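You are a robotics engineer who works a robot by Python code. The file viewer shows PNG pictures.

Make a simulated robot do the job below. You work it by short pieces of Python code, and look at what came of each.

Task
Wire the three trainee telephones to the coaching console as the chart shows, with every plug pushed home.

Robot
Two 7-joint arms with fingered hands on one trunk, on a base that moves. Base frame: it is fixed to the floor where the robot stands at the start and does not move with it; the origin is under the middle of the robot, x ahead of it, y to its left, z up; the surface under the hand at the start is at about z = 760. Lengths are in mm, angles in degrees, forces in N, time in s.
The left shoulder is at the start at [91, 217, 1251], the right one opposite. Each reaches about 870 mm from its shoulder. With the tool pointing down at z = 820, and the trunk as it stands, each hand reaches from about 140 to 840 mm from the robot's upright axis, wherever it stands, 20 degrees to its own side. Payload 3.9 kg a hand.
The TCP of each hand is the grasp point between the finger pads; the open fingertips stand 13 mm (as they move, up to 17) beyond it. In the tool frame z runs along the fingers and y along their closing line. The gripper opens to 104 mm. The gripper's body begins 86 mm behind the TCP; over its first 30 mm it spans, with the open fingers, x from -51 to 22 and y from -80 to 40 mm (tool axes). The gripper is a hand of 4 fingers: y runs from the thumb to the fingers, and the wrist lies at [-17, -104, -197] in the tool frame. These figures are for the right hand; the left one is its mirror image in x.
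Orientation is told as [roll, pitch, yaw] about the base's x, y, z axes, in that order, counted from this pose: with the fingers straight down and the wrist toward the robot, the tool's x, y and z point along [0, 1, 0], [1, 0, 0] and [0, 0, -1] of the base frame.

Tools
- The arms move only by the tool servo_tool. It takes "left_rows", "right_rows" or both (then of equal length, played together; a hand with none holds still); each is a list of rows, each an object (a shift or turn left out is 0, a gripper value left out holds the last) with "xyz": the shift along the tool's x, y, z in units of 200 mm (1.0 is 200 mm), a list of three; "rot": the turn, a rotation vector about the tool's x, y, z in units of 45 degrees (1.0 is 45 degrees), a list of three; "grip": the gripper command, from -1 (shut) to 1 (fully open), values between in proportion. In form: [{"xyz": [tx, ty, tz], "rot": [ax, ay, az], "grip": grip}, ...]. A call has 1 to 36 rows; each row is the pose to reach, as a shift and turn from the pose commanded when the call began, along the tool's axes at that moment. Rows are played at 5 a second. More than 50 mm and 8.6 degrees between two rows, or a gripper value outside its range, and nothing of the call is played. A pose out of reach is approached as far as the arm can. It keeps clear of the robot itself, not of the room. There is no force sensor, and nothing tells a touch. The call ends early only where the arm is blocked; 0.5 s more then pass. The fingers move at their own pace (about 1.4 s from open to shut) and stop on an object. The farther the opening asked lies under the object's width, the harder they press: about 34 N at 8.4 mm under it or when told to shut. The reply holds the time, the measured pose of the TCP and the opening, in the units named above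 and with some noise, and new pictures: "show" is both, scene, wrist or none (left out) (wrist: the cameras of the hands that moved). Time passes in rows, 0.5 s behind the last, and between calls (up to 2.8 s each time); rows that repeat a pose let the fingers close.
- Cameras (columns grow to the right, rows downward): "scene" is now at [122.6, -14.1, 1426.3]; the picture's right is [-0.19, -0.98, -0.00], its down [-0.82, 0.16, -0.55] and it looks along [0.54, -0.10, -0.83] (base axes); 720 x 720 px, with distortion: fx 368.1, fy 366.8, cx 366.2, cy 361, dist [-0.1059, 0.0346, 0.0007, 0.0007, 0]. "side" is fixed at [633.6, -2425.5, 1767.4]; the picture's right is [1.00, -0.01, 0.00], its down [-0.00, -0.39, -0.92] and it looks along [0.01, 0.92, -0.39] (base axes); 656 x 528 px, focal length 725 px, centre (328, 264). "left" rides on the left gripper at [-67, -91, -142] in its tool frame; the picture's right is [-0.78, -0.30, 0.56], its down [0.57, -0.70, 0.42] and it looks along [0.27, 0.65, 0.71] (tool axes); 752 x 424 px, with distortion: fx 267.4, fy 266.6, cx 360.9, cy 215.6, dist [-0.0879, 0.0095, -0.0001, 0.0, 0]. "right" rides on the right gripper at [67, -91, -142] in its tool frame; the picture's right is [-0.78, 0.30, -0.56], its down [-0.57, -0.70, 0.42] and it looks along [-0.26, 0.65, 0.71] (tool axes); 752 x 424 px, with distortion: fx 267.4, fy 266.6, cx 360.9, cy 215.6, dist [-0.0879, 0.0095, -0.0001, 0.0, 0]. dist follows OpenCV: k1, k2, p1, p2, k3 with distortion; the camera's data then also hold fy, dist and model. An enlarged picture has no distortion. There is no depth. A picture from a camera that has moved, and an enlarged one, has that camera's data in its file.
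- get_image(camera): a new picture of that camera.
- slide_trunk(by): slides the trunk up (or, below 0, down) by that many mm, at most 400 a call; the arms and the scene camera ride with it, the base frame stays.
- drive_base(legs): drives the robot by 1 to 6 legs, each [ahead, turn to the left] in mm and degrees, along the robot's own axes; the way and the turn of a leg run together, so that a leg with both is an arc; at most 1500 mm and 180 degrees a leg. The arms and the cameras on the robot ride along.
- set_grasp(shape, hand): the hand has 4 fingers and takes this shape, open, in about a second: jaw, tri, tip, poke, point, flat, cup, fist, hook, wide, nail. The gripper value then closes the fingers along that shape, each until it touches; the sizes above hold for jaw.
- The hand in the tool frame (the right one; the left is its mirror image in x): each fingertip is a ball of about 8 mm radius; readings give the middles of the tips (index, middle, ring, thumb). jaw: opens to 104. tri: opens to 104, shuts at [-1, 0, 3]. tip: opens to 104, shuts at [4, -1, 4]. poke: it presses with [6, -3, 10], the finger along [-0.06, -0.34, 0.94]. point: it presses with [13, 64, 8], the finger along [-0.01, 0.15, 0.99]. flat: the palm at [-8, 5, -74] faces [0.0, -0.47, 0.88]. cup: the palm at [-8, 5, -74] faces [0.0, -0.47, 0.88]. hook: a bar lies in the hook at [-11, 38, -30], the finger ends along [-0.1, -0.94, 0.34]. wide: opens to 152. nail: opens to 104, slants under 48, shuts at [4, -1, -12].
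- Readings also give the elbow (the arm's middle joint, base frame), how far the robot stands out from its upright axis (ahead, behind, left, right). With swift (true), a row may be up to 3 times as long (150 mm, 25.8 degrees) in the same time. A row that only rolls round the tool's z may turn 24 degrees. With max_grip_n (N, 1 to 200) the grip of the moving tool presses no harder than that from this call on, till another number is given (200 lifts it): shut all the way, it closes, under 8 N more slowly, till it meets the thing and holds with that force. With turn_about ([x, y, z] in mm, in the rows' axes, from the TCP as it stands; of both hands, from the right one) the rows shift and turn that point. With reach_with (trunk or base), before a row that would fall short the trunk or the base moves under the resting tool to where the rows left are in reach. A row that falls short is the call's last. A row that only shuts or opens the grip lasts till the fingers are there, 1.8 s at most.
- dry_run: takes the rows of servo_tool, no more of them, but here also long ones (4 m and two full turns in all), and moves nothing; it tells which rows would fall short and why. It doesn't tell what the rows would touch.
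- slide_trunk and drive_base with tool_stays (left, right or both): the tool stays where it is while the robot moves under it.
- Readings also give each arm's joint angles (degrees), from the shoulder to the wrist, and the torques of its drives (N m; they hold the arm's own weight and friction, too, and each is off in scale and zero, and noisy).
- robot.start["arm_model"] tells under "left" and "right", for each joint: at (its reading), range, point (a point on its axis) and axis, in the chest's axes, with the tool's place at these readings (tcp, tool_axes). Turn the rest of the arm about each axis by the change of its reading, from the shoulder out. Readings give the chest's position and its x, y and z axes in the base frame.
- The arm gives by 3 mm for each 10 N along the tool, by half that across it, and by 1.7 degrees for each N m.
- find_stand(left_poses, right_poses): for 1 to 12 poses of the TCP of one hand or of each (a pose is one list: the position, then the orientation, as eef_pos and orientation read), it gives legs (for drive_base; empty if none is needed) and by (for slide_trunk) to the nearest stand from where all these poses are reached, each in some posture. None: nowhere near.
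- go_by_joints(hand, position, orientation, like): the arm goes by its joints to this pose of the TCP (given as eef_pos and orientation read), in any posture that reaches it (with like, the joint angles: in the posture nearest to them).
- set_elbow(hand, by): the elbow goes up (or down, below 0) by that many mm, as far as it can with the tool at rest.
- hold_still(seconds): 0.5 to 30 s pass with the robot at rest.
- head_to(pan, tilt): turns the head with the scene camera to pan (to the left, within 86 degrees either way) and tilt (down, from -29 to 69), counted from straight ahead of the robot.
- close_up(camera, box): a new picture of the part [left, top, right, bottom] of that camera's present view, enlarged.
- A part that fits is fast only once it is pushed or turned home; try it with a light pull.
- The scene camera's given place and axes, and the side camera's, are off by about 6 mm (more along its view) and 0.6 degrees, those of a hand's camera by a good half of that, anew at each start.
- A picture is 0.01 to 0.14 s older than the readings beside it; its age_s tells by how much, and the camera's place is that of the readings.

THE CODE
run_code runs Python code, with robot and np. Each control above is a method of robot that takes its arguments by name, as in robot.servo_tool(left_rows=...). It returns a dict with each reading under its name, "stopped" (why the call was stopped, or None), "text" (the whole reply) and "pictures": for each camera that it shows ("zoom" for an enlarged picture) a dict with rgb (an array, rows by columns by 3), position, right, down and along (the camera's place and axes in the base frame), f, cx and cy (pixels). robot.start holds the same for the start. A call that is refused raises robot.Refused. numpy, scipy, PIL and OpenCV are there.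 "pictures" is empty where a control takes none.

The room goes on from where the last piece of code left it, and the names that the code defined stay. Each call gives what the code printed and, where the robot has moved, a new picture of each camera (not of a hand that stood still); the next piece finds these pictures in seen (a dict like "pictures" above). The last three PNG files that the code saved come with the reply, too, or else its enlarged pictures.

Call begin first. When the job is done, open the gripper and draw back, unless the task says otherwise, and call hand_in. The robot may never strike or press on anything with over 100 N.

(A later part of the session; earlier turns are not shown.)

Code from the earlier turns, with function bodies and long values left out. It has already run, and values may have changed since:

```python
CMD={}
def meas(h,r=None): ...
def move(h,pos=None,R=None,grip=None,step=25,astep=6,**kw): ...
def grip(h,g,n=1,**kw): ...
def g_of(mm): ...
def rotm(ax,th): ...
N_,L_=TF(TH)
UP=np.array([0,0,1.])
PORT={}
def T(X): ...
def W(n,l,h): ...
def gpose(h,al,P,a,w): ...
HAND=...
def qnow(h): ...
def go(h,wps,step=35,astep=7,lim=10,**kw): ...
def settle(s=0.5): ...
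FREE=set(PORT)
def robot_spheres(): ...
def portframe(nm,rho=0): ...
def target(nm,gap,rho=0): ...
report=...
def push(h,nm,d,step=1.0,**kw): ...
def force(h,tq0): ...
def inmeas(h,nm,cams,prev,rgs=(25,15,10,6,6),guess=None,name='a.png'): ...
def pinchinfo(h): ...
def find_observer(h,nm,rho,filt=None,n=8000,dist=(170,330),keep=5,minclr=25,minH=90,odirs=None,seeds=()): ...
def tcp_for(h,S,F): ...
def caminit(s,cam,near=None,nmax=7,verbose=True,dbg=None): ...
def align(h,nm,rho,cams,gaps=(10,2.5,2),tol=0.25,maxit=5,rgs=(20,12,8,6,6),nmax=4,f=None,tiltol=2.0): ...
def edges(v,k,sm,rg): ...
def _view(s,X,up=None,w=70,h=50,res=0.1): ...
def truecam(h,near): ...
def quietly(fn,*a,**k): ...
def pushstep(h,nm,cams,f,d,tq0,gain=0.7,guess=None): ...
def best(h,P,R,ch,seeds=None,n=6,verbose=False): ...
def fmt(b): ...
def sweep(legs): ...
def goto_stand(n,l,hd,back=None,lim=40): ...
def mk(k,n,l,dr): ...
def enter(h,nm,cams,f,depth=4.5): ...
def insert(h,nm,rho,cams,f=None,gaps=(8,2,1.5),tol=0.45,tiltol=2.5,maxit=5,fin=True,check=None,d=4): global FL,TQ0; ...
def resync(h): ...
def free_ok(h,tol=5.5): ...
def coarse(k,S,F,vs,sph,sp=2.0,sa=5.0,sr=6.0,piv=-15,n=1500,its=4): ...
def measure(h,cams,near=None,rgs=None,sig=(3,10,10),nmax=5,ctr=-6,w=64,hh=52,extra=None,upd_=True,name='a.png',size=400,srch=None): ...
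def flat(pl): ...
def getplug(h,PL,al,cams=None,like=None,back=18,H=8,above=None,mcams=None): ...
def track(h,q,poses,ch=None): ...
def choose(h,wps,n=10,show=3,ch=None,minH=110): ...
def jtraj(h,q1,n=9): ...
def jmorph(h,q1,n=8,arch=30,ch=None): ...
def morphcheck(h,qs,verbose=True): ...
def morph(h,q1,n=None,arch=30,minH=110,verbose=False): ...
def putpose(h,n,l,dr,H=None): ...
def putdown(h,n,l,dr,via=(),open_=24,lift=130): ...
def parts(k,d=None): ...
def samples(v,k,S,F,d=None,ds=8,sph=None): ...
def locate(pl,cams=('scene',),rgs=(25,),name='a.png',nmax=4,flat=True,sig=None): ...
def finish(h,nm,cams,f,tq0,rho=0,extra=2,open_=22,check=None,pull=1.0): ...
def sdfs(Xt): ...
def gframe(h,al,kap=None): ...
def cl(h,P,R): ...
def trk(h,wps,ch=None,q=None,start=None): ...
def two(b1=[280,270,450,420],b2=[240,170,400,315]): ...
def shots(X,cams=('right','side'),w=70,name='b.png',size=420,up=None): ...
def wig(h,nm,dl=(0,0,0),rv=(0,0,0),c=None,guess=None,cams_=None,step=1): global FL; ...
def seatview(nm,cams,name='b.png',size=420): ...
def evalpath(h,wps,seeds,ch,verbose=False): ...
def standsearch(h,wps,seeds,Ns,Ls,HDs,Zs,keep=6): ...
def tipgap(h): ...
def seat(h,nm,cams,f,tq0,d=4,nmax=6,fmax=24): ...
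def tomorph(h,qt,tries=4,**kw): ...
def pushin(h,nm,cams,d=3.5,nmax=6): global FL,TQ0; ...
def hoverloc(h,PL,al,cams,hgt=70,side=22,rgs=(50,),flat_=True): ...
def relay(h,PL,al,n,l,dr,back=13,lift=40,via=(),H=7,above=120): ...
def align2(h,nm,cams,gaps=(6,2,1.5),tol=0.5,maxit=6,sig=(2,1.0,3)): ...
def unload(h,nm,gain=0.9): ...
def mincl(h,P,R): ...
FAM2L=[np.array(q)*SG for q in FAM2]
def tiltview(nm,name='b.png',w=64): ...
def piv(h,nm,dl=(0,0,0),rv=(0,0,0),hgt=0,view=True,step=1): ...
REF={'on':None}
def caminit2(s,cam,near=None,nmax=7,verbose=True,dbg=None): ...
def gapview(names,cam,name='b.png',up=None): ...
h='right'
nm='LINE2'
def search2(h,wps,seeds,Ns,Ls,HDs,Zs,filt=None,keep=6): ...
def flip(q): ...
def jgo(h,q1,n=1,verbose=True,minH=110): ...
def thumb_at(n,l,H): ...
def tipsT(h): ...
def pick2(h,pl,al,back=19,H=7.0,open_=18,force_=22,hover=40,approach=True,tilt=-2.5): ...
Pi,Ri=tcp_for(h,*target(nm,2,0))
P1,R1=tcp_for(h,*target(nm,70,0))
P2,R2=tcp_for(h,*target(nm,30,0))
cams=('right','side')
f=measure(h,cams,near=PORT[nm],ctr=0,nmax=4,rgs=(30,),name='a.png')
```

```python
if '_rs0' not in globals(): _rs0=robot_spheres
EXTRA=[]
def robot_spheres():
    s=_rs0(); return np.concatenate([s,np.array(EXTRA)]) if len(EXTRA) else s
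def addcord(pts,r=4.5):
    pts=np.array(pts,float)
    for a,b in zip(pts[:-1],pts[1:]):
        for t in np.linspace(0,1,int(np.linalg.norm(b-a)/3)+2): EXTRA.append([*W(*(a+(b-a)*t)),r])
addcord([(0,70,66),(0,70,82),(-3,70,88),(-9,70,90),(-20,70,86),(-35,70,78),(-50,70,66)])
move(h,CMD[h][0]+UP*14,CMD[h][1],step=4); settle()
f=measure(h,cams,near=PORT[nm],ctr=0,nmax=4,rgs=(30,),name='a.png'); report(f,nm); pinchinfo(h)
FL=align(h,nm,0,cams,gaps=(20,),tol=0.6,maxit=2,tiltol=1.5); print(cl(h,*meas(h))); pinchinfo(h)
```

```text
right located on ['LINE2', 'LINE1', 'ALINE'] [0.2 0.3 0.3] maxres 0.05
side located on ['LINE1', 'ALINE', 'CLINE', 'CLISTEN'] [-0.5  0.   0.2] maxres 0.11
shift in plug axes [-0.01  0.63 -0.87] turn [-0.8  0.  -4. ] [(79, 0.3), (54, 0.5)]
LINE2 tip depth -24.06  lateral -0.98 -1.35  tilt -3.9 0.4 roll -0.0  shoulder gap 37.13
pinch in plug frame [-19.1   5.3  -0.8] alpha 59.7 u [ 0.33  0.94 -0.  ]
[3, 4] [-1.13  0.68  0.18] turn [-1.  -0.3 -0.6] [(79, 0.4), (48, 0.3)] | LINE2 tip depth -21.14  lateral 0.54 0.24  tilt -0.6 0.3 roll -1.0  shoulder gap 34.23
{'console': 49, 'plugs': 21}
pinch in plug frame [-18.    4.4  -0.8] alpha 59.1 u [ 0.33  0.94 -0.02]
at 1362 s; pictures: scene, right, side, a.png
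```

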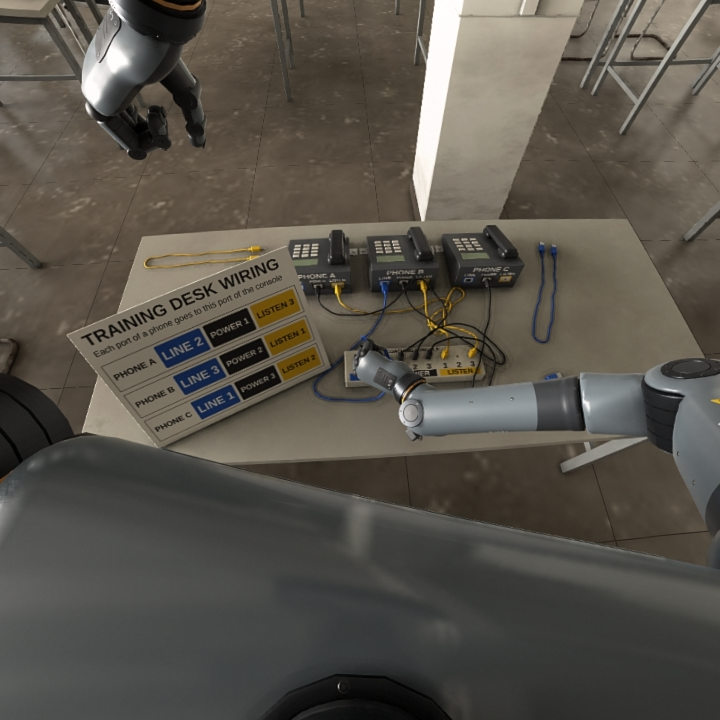

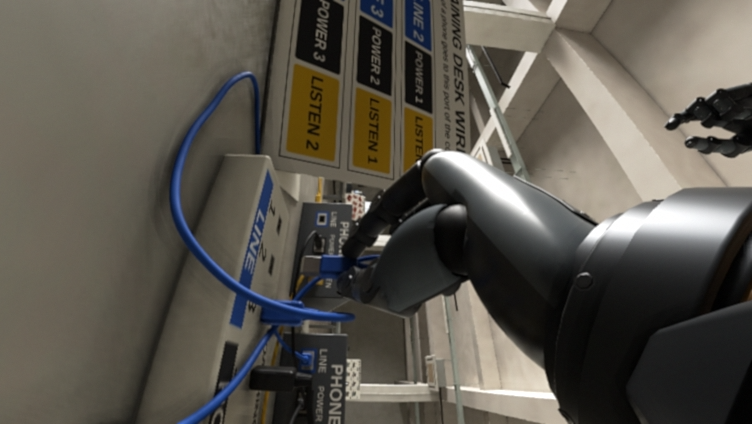

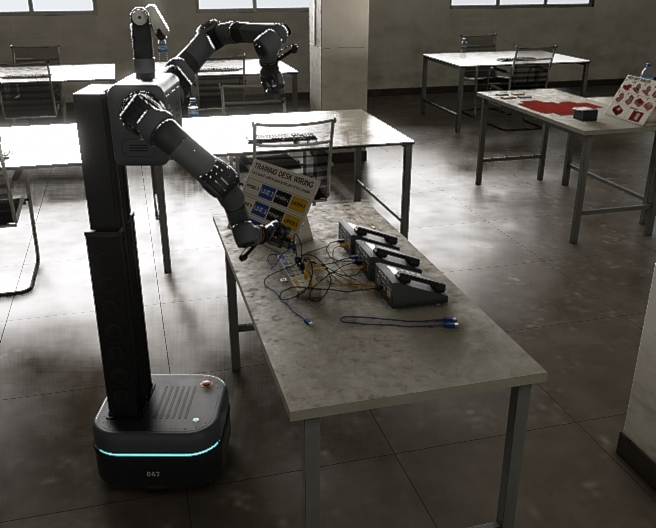

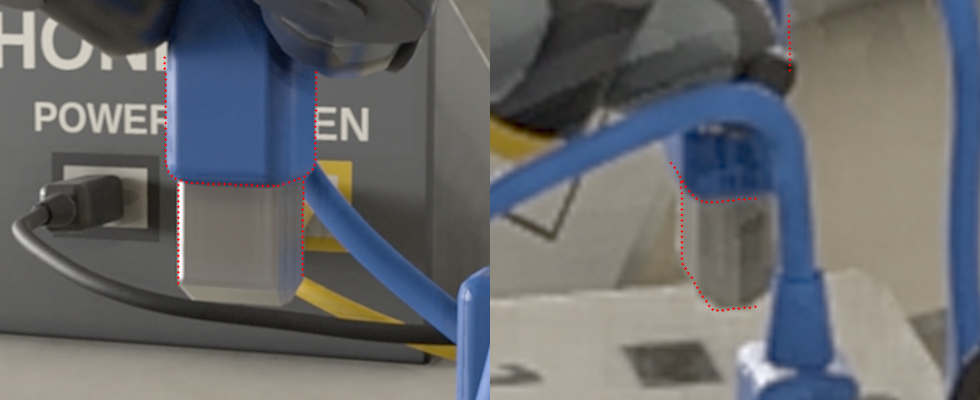

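```python
FL=align2(h,nm,cams,gaps=(10,4,1.5),tol=0.45,maxit=6); print(cl(h,*meas(h)))
```

```text
[3, 3] [(77, 0.4), (36, 0.7)] LINE2 tip depth -9.38  lateral -0.79 -0.45  tilt -0.7 0.2 roll -0.5  shoulder gap 22.48
[2, 3] [(75, 0.4), (38, 0.4)] LINE2 tip depth -4.50  lateral -0.17 -0.19  tilt -0.7 0.1 roll 0.2  shoulder gap 17.60
[2, 3] [(75, 0.3), (37, 0.3)] LINE2 tip depth -1.61  lateral 1.00 -0.23  tilt -0.7 -0.1 roll 0.2  shoulder gap 14.71
[2, 3] [(79, 0.4), (37, 0.4)] LINE2 tip depth -1.37  lateral 0.51 0.63  tilt -0.6 -0.1 roll 0.8  shoulder gap 14.47
[2, 3] [(79, 0.3), (36, 0.5)] LINE2 tip depth -1.40  lateral 0.46 0.74  tilt -0.5 -0.1 roll 1.2  shoulder gap 14.50
[2, 3] [(75, 0.4), (31, 0.2)] LINE2 tip depth -1.13  lateral -0.47 -0.50  tilt -0.4 -0.1 roll 1.4  shoulder gap 14.23
{'table': 39, 'console': 27, 'plugs': 13}
at 1369 s; pictures: scene, right, side, a.png
```

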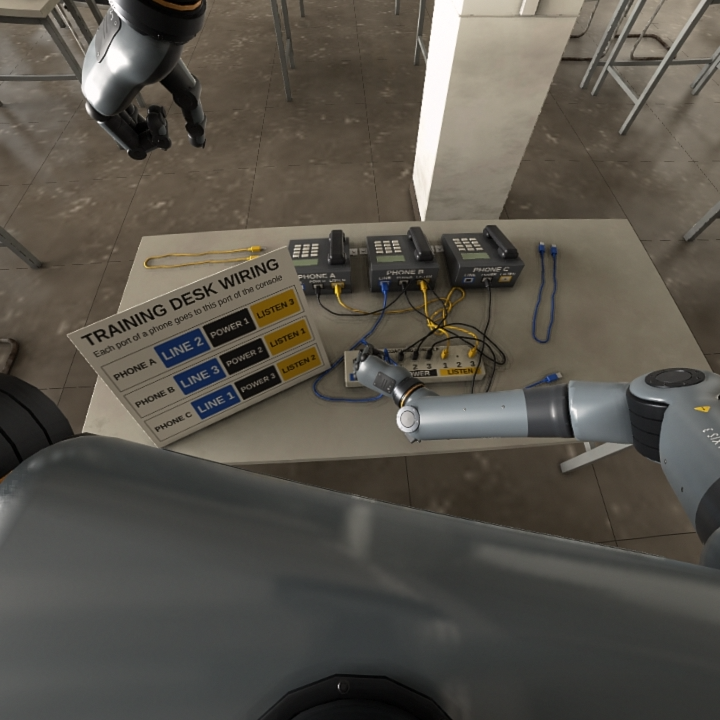

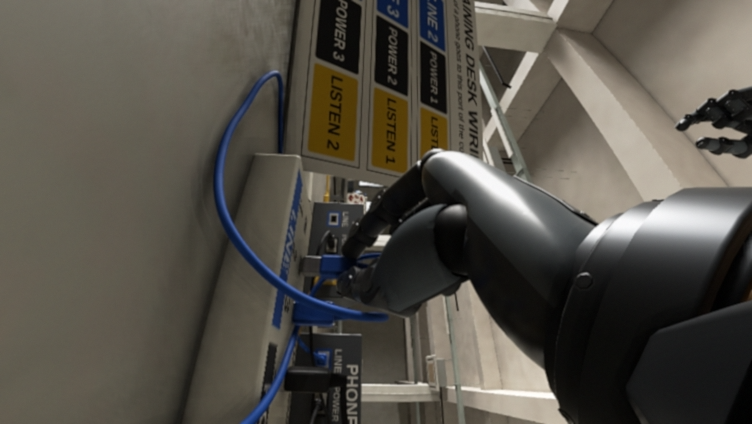

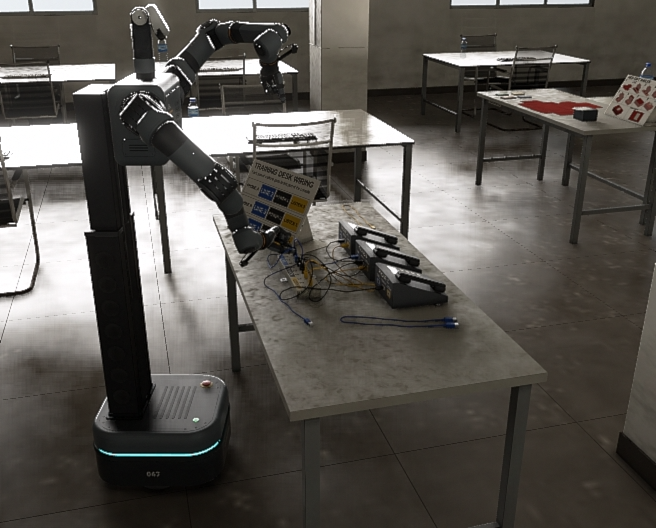

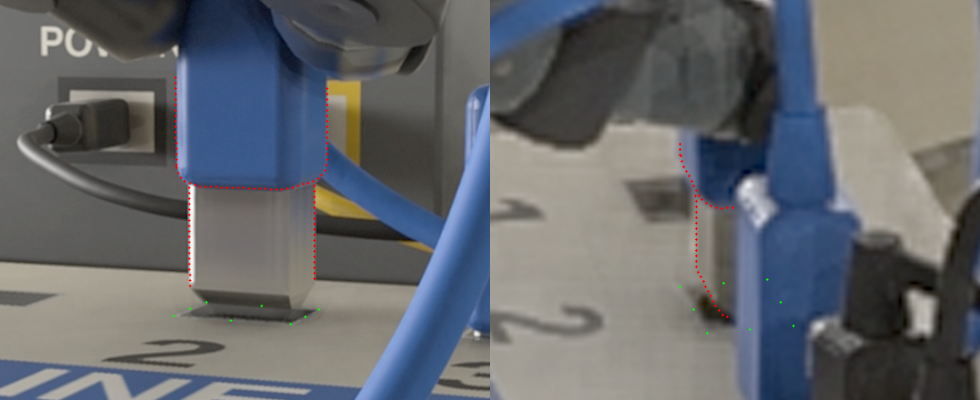

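```python
FL,TQ0=enter(h,nm,cams,FL); print(FL['in'])
if FL['in']:
    FREE.discard(nm); FL=seat(h,nm,cams,FL,TQ0,d=3.5,nmax=2,fmax=14)
tiltview(nm)
```

```text
enter F [ 2.  -0.2 -0.1] | LINE2 tip depth 3.29  lateral -0.60 0.13  tilt -1.1 -1.7 roll 1.7  shoulder gap 9.80 | lag 1.2 tcp off [-2.   0.8  1. ] tips [[8.2, 10.7, 4.3], [0.3, -13.2, 3.0]] 6.4 [(70, 0.3), (21, 0.2)]
True
push 3.5 lat [-0.5 -0.7] F [ 3.3 -0.6 -4.4] | LINE2 tip depth 3.78  lateral -0.61 0.05  tilt -1.2 -6.1 roll -1.7  shoulder gap 9.24 | lag 4.1 tcp off [-3.9  1.7  3.8] tips [[8.2, 10.7, 4.3], [-2.3, -9.8, 1.8]] 6.4 [(70, 0.3), (23, 0.4)]
push 3.5 lat [-0.5 -2. ] F [ 4.8 -1.9 -4.5] | LINE2 tip depth 6.55  lateral -0.74 -0.01  tilt -1.1 -5.2 roll 0.4  shoulder gap 6.49 | lag 4.9 tcp off [-3.8  0.5  2.9] tips [[8.0, 11.8, 3.5], [-2.3, -9.8, 1.8]] 5.9 [(63, 0.3), (17, 0.2)]
at 1377 s; pictures: scene, right, side, a.png, b.png
```

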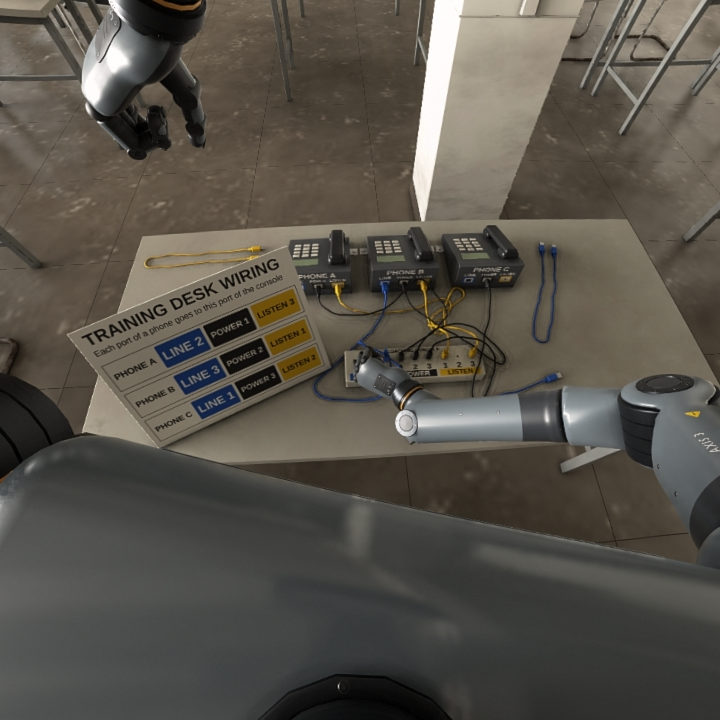

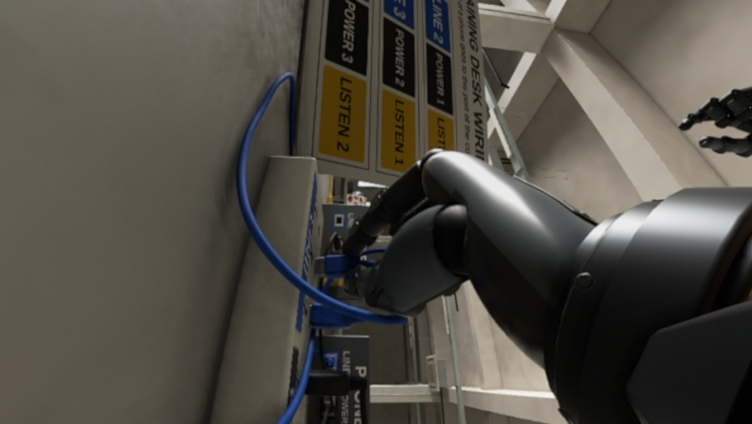

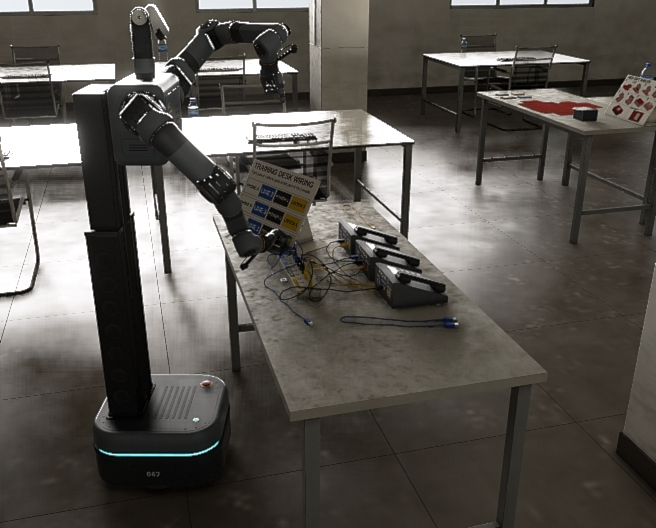

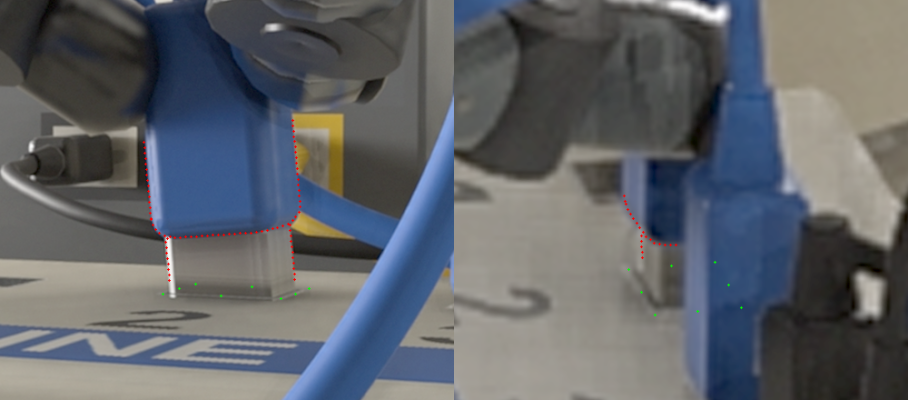

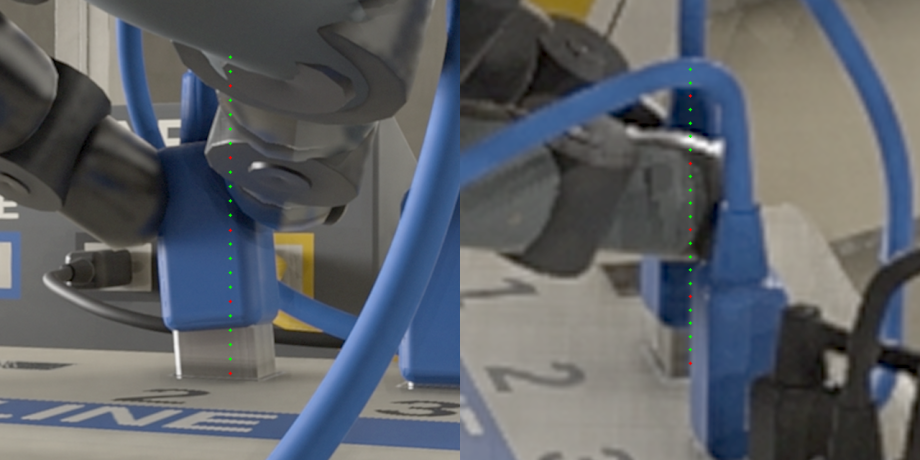

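```python
F0=portframe(nm); push(h,nm,-2.5); unload(h,nm); print(tipsT(h))
grip(h,g_of(20),3,max_grip_n=22); settle(); print(tipsT(h))
g,ls=quietly(inmeas,h,nm,cams,FL,guess=6.5,rgs=(30,20,12,6,6)); print(ls[-2]); FL=g; g['gap']=-(g['S']-PORT[nm])@F0[:,0]
tiltview(nm)
```

```text
unloaded [-0.   0.5 -4.1]
[array([ -5.4, 117.2,  57.7]), array([-5.6, 93.4, 60.6])]
[array([ -2.3, 121. ,  58.3]), array([-6.9, 85. , 54. ])]
LINE2 tip depth 6.51  lateral -0.84 0.03  tilt -0.7 -6.1 roll 0.8  shoulder gap 6.51
at 1382 s; pictures: scene, right, side, a.png, b.png
```

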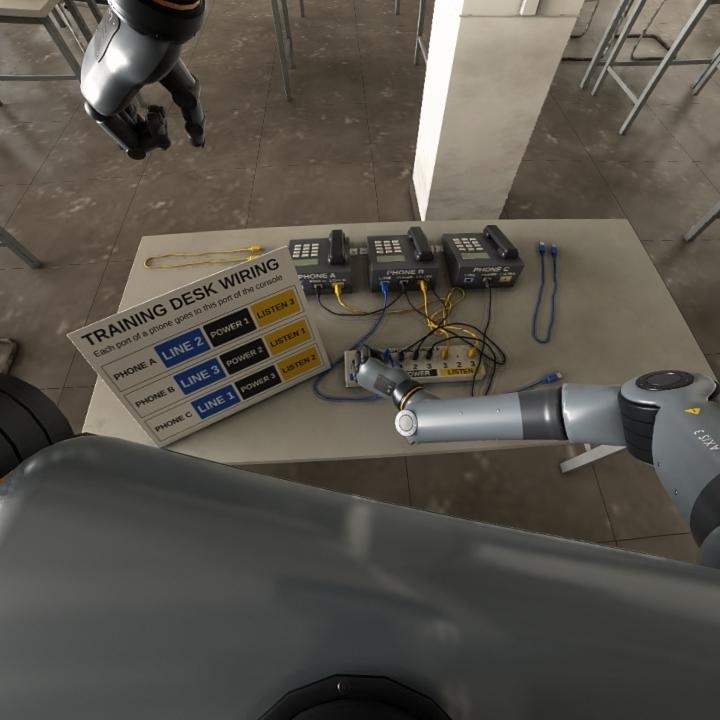

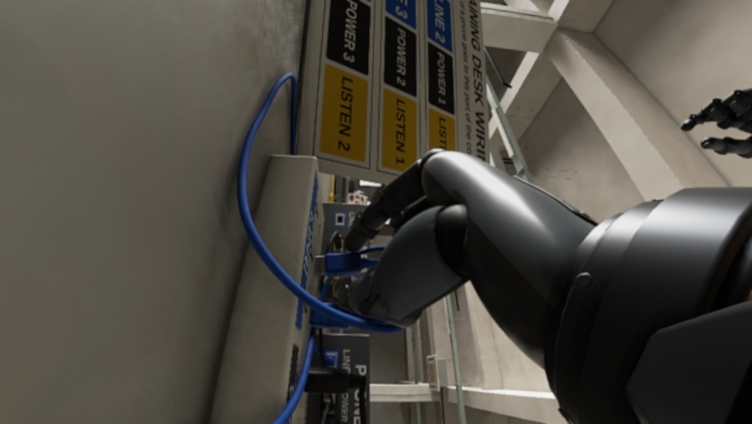

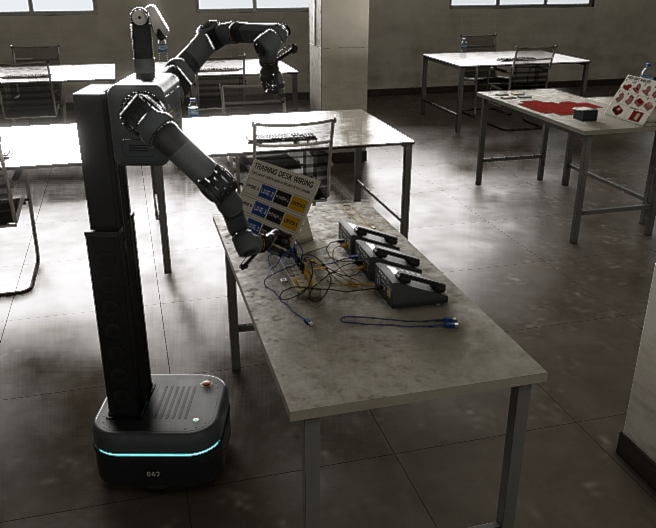

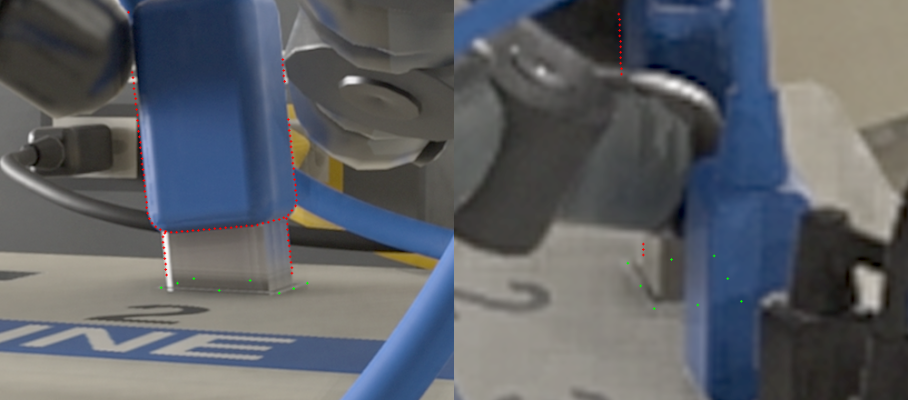

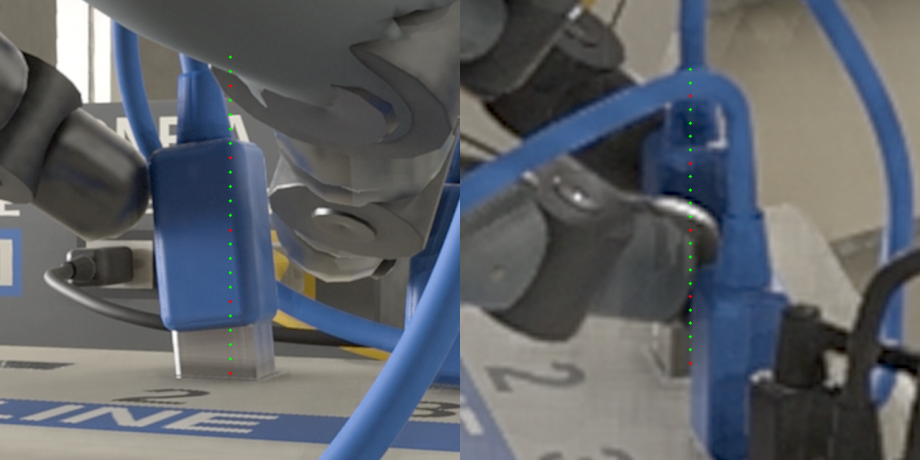

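```python
p,R=CMD[h]; c_=W(-3,103,57); Q=rotm(N_,np.radians(4))@rotm(L_,np.radians(3))
P2=c_+Q@(p-c_)+N_*3.5+L_*1.5+UP*0.5; print(cl(h,P2,Q@R),cl(h,P2-UP*7,Q@R),np.degrees(np.arccos(-(Q@R)[2,2])))
move(h,P2,Q@R,step=1.5,astep=1.5); settle(); print(tipsT(h))
TQ0=np.mean([settle()[h+'_joint torques'] for i in range(2)],0)
grip(h,-1,3,max_grip_n=22); settle(); print(tipsT(h),tipgap(h),(F0.T@force(h,TQ0)).round(1))
g=wig(h,nm,dl=(0,-2,0),guess=6.5); print(tipsT(h)); tiltview(nm)
```

```text
{'table': 34, 'console': 16, 'plugs': 4} {'table': 27, 'console': 9, 'plugs': 4} 56.779542158872275
[array([ -0.7, 121.5,  59.4]), array([-4. , 85.8, 53.4])]
[array([  0.3, 115.7,  55.2]), array([-0.4, 90.6, 56.3])] 9.0984063239083 [-5.2  1.7  0.7]
F [-4.7  1.8 -0.5] | LINE2 tip depth 5.80  lateral -0.87 0.17  tilt 0.3 -0.9 roll -0.9  shoulder gap 7.30 | lag 2.9 tcp off [-0.3  1.2  0.9] tips [[8.8, 10.9, 4.2], [-0.6, -11.7, 1.9]] 7.6 [(57, 0.3), (15, 0.2)] {'table': 33, 'console': 16, 'plugs': 5}
[array([ -1.6, 114.5,  56. ]), array([-2.9, 90. , 56.6])]
at 1388 s; pictures: scene, right, side, a.png, b.png
```

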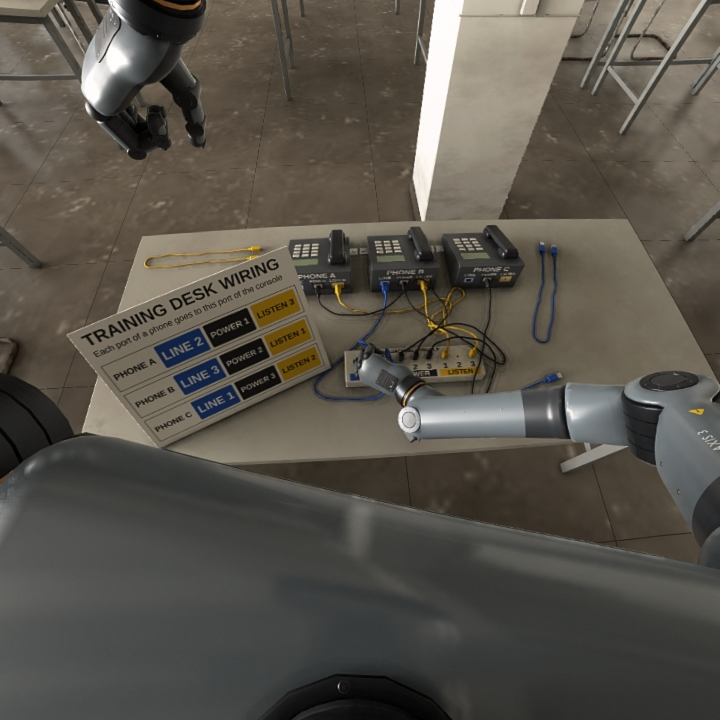

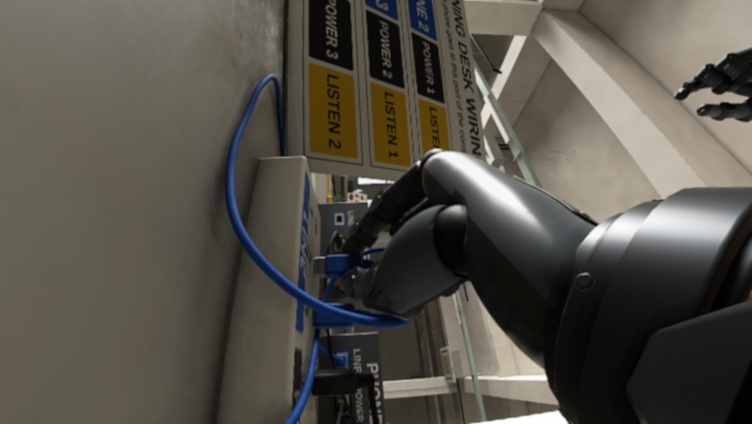

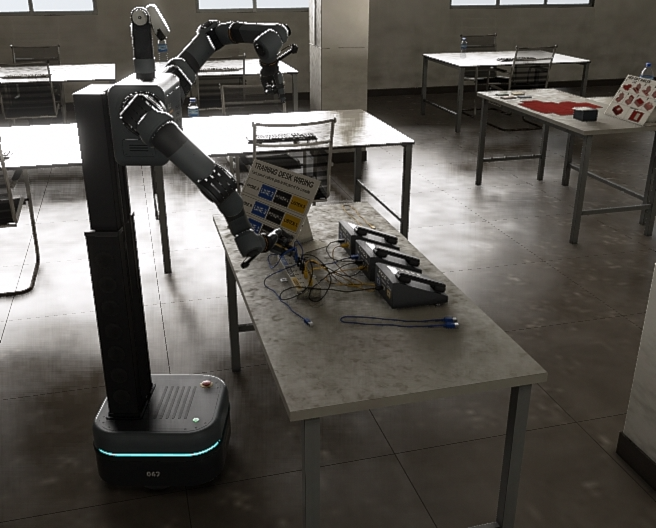

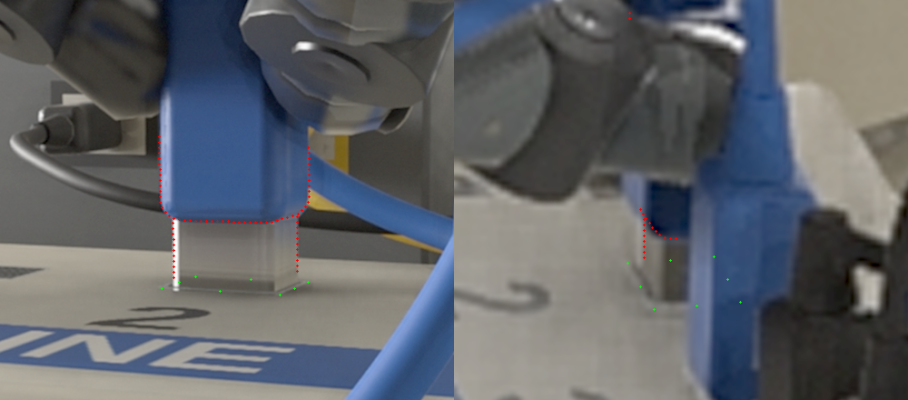

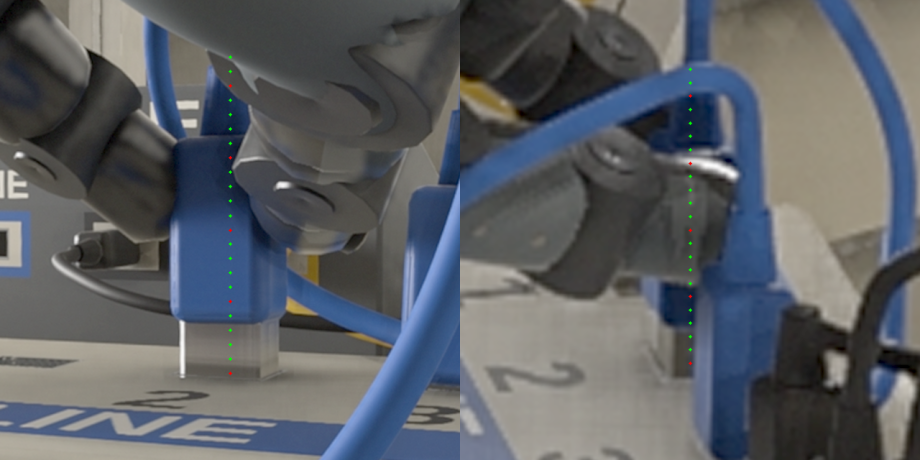

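```python
TQ0=np.mean([settle()[h+'_joint torques'] for i in range(2)],0)
for i in range(4):
    FL=pushstep(h,nm,cams,FL,3.5,TQ0,gain=0.7); print(tipsT(h))
    if FL['gap']<0.5 or FL['force'][0]>20 or tipgap(h)<5: break
tiltview(nm)
```

```text
push 3.5 lat [ 0.1 -0.2] F [ 6.1 -0.5  0.3] | LINE2 tip depth 5.94  lateral -0.77 0.08  tilt 0.9 -3.3 roll -1.4  shoulder gap 7.14 | lag 6.2 tcp off [-3.2  1.2  3.7] tips [[8.8, 10.9, 4.2], [-1.7, -10.6, 1.8]] 7.5 [(59, 0.4), (17, 0.1)]
[array([ -1.6, 117. ,  55.3]), array([-2.3, 93.1, 57.3])]
push 3.5 lat [ 0.2 -0.9] F [ 8.4 -0.  -1.3] | LINE2 tip depth 6.38  lateral -1.18 0.14  tilt -0.3 -3.0 roll -1.2  shoulder gap 6.70 | lag 9.3 tcp off [-4.  -1.   3.1] tips [[8.8, 10.9, 4.2], [-3.0, -11.2, 1.5]] 7.5 [(56, 0.5), (16, 0.2)]
[array([  0.3, 115.6,  52.7]), array([-0.1, 90.6, 55.5])]
push 3.5 lat [-0.1 -0.8] F [12.4 -2.7 -1. ] | LINE2 tip depth 6.72  lateral -0.80 0.29  tilt 1.9 -3.5 roll -0.7  shoulder gap 6.35 | lag 12.5 tcp off [-6.8  0.5  4.4] tips [[8.8, 10.9, 4.2], [-3.8, -10.1, 2.5]] 7.1 [(54, 0.4), (13, 0.4)]
[array([ -1.1, 116.1,  52. ]), array([ 0. , 91.7, 55.2])]
push 3.5 lat [ 0.5 -0.9] F [14.9 -2.8 -1.7] | LINE2 tip depth 7.58  lateral -0.73 0.39  tilt 1.7 -3.9 roll 0.2  shoulder gap 5.49 | lag 15.1 tcp off [-7.5 -0.   4.9] tips [[7.9, 12.6, 3.5], [-4.1, -8.9, 0.7]] 7.1 [(52, 0.4), (12, 0.2)]
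[array([ -0.9, 116.8,  50.9]), array([-1.1, 92.3, 54.1])]
at 1397 s; pictures: scene, right, side, a.png, b.png
```

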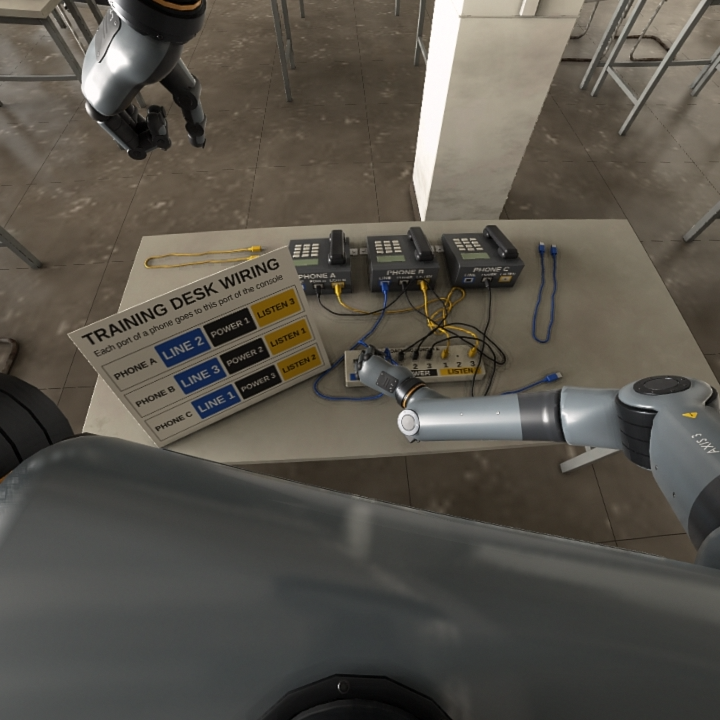

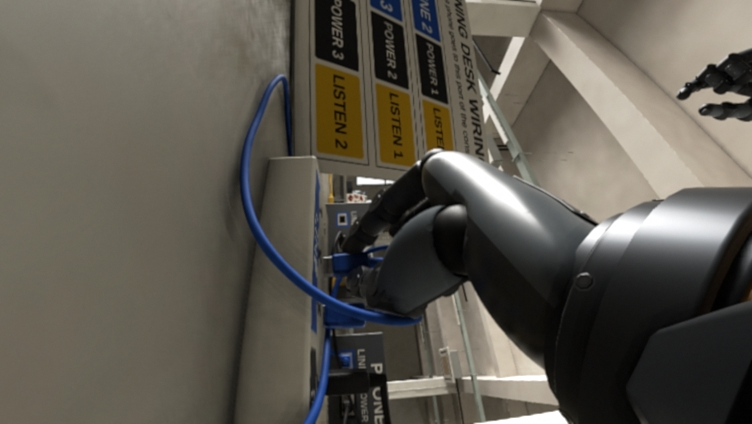

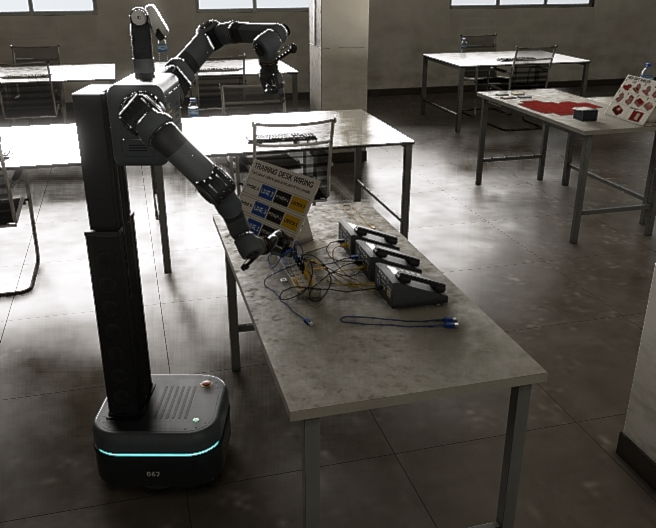

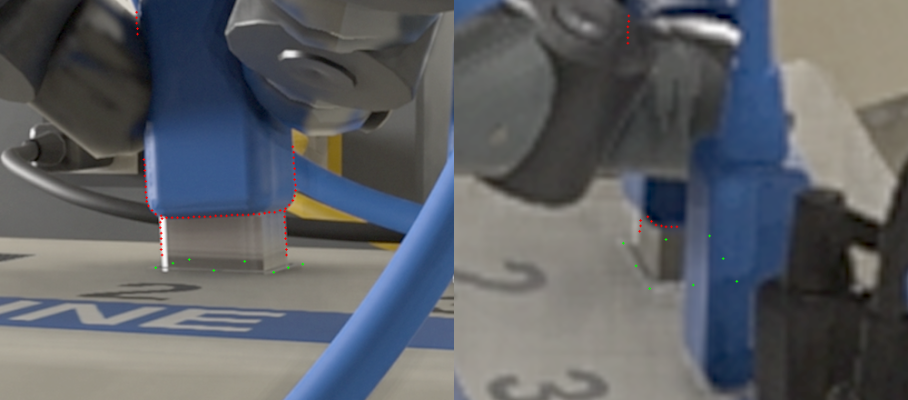

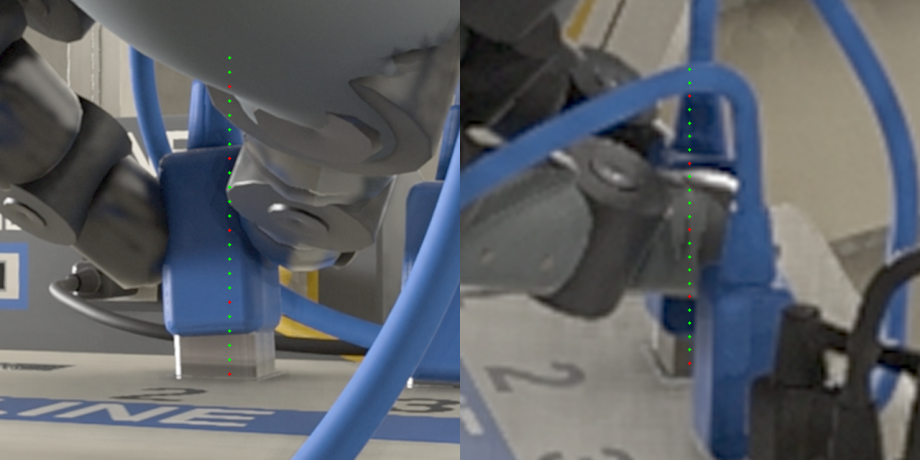

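```python
grip(h,-1,2,max_grip_n=30)
g=wig(h,nm,dl=(-1.5,-2.5,0),rv=(2.5,0,0),c=PORT[nm]+UP*18,guess=4.5); print(tipsT(h)); tiltview(nm)
```

```text
F [ 9.9 -0.3 -5.6] | LINE2 tip depth 7.90  lateral -1.20 0.14  tilt -0.6 -5.4 roll 0.9  shoulder gap 5.14 | lag 14.6 tcp off [-6.2 -0.4  5.3] tips [[7.8, 12.6, 5.3], [-5.6, -5.9, 0.1]] 4.9 [(54, 0.3), (10, 0.5)] {'table': 22, 'console': 7, 'plugs': 6}
[array([ -0.4, 114.9,  49.3]), array([-1.4, 92.1, 54.9])]
at 1399 s; pictures: scene, side, a.png, b.png
```

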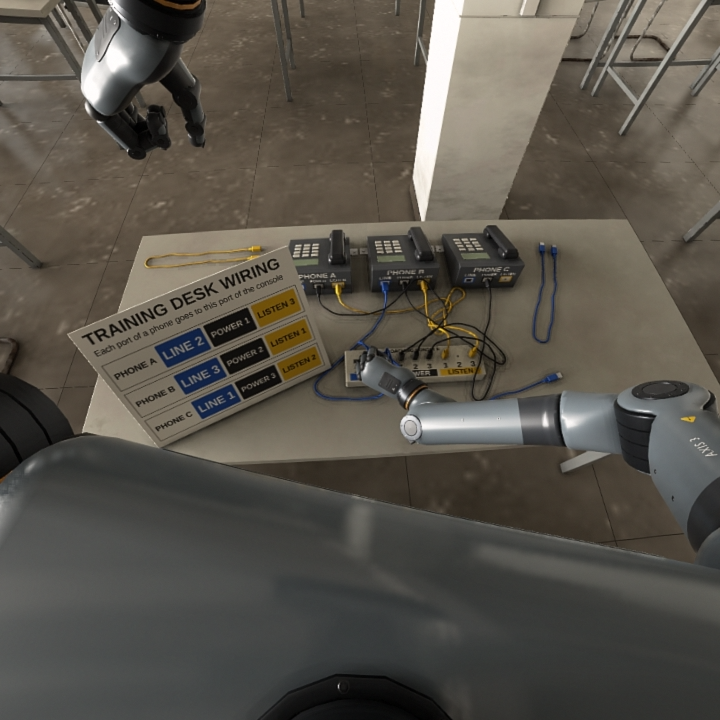

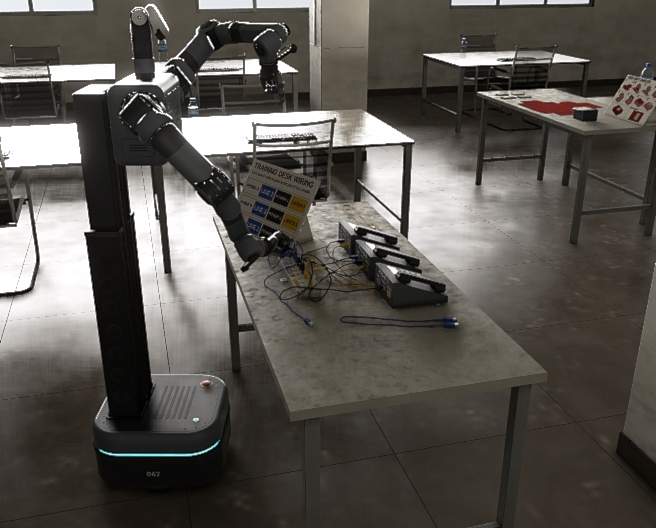

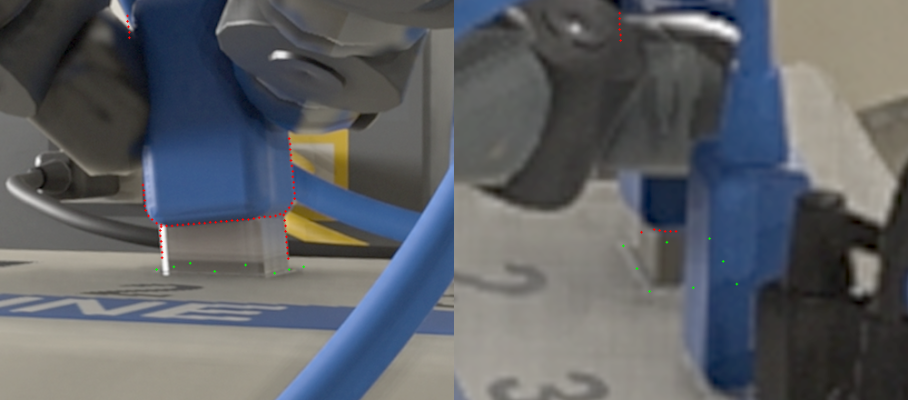

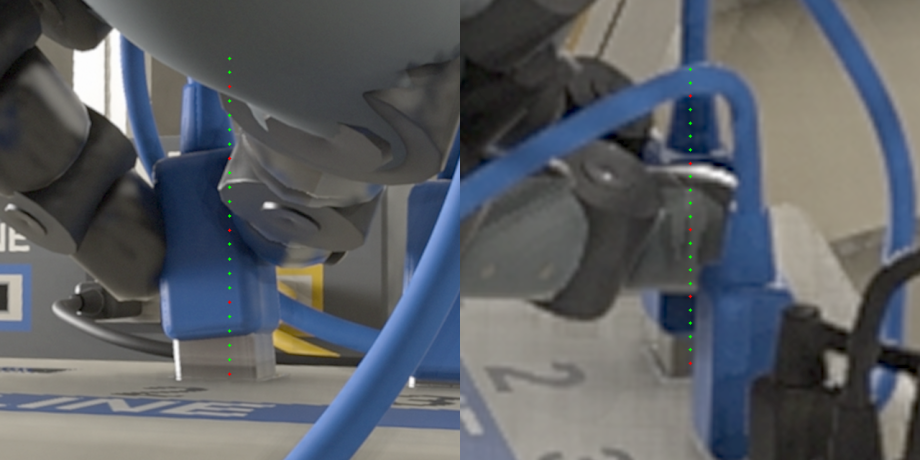

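```python
push(h,nm,-5.5,step=1.5); settle(); unload(h,nm); grip(h,g_of(19),3,max_grip_n=22); settle(); print(tipsT(h))
p,R=CMD[h]; move(h,p+UP*6+L_*1.5,R,step=2); settle(); print(tipsT(h))
TC=np.array([[8.6,11.5,4.0],[-0.3,-12.3,2.4]])   # closed tips on a blue plug, right hand
def regrip_pose(h,nm,al,tilt,back,gap,yaw=0,TC=TC):
    F0=portframe(nm); a,w=F0[:,0],F0[:,1]; s=1 if h=='right' else -1; tc=TC*[s,1,1]
    _,R=gpose(h,al,PORT[nm],a,w); R=rotm(a,np.radians(yaw))@rotm(w,np.radians(-tilt*s))@R
    X=PORT[nm]-a*(gap+back); return X-R@tc.mean(0),R,tc
for al_ in (35,42,50):
    for tl in (5,10,15):
        P_,R_,tc=regrip_pose(h,nm,al_,tl,19.5,0); print(al_,tl,[T(P_+R_@t).round(1) for t in tc],cl(h,P_,R_))
tiltview(nm); print(np.round(HAND,0) if 'HAND' in globals() else None)
```

```text
unloaded [ 2.  -3.2  1.1]
[array([ -2. , 120.8,  50.4]), array([-4.8, 84. , 43. ])]
[array([ -0.5, 121.4,  57.5]), array([-3.9, 84.3, 52.1])]
35 5 [array([  0. , 114.7,  52.2]), array([-0. , 89.3, 51.9])] {'table': 53, 'console': 19, 'plugs': 0}
35 10 [array([  0. , 114.7,  53.3]), array([-0. , 89.3, 50.8])] {'table': 51, 'console': 17, 'plugs': -1}
35 15 [array([  0. , 114.5,  54.4]), array([-0. , 89.5, 49.7])] {'table': 48, 'console': 14, 'plugs': -1}
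42 5 [array([  0.1, 114.7,  52.2]), array([-0.1, 89.3, 51.9])] {'table': 51, 'console': 17, 'plugs': 1}
42 10 [array([  0.1, 114.7,  53.3]), array([-0.1, 89.3, 50.8])] {'table': 49, 'console': 15, 'plugs': 0}
42 15 [array([  0.1, 114.5,  54.4]), array([-0.1, 89.5, 49.7])] {'table': 47, 'console': 13, 'plugs': 0}
50 5 [array([  0.3, 114.7,  52.2]), array([-0.3, 89.3, 51.9])] {'table': 49, 'console': 15, 'plugs': 2}
50 10 [array([  0.3, 114.7,  53.3]), array([-0.3, 89.3, 50.7])] {'table': 44, 'console': 12, 'plugs': 2}
50 15 [array([  0.3, 114.5,  54.4]), array([-0.3, 89.5, 49.6])] {'table': 38, 'console': 10, 'plugs': 2}
[[  10.   26.   -9.    8.]
 [  11.   28.  -17.    8.]
 [  11.   31.  -25.    8.]
 [  12.   34.  -33.    8.]
 [  12.   34.  -33.    8.]
 [  12.   33.  -42.    9.]
 [  12.   33.  -51.    9.]
 [  13.   32.  -59.    9.]
 [  13.   32.  -68.   10.]
 [  13.   31.  -77.   10.]
 [   1.  -25.  -16.   10.]
 [   2.  -28.  -24.   11.]
 [   2.  -30.  -32.   12.]
 [   2.  -32.  -41.   12.]
 [   3.  -35.  -49.   13.]
 [   3.  -35.  -49.   13.]
 [   4.  -33.  -58.   13.]
 [   6.  -31.  -67.   14.]
 [   7.  -30.  -77.   14.]
 [   9.  -28.  -86.   15.]
 [  10.  -26.  -95.   15.]
 [ -11.   30.  -78.    9.]
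 [ -11.   30.  -68.    9.]
 [ -11.   29.  -59.    9.]
 [ -11.   29.  -49.    9.]
 [ -11.   28.  -40.    9.]
 [ -11.   28.  -30.    9.]
 [ -11.   28.  -30.    9.]
 [ -11.   19.  -30.    9.]
 [ -11.   10.  -30.    9.]
 [ -11.    1.  -30.    9.]
 [ -11.    1.  -30.    9.]
 [ -11.   -1.  -38.    8.]
 [ -11.   -3.  -46.    8.]
 [ -36.   25.  -78.   10.]
 [ -36.   25.  -69.   10.]
 [ -35.   24.  -61.   10.]
 [ -35.   24.  -52.   10.]
 [ -34.   23.  -44.   10.]
 [ -34.   23.  -35.   10.]
 [ -34.   23.  -35.   10.]
 [ -33.   14.  -35.   10.]
 [ -32.    5.  -36.    9.]
 [ -31.   -4.  -36.    9.]
 [ -31.   -4.  -36.    9.]
 [ -30.   -6.  -44.    8.]
 [ -30.   -7.  -53.    8.]
 [   8.   20.  -82.   16.]
 [   7.   12.  -86.   17.]
 [   6.    4.  -91.   18.]
 [   5.   -4.  -96.   18.]
 [   4.  -12. -100.   19.]
 [   3.  -21. -104.   20.]
 [   2.  -29. -109.   20.]
 [   1.  -37. -114.   21.]
 [   0.  -45. -118.   22.]
 [ -33.   18.  -82.   16.]
 [ -32.   10.  -86.   17.]
 [ -32.    2.  -91.   18.]
 [ -31.   -6.  -96.   18.]
 [ -30.  -14. -100.   19.]
 [ -30.  -21. -104.   20.]
 [ -29.  -29. -109.   20.]
 [ -29.  -37. -114.   21.]
 [ -28.  -45. -118.   22.]
 [ -17.  -66. -144.   39.]
 [ -17.  -74. -155.   39.]
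 [ -17.  -81. -165.   39.]
 [ -17.  -89. -176.   39.]
 [ -17.  -96. -186.   39.]
 [ -17. -104. -197.   39.]
 [  10.  -75. -150.   12.]
 [  19.  -78. -150.   12.]
 [  27.  -82. -150.   12.]
 [  36.  -85. -150.   12.]
 [  44.  -88. -150.   12.]
 [  53.  -91. -150.   12.]
 [  61.  -95. -150.   12.]
 [  70.  -98. -150.   12.]
 [  70.  -98. -150.   22.]]
at 1406 s; pictures: scene, right, side, b.png
```

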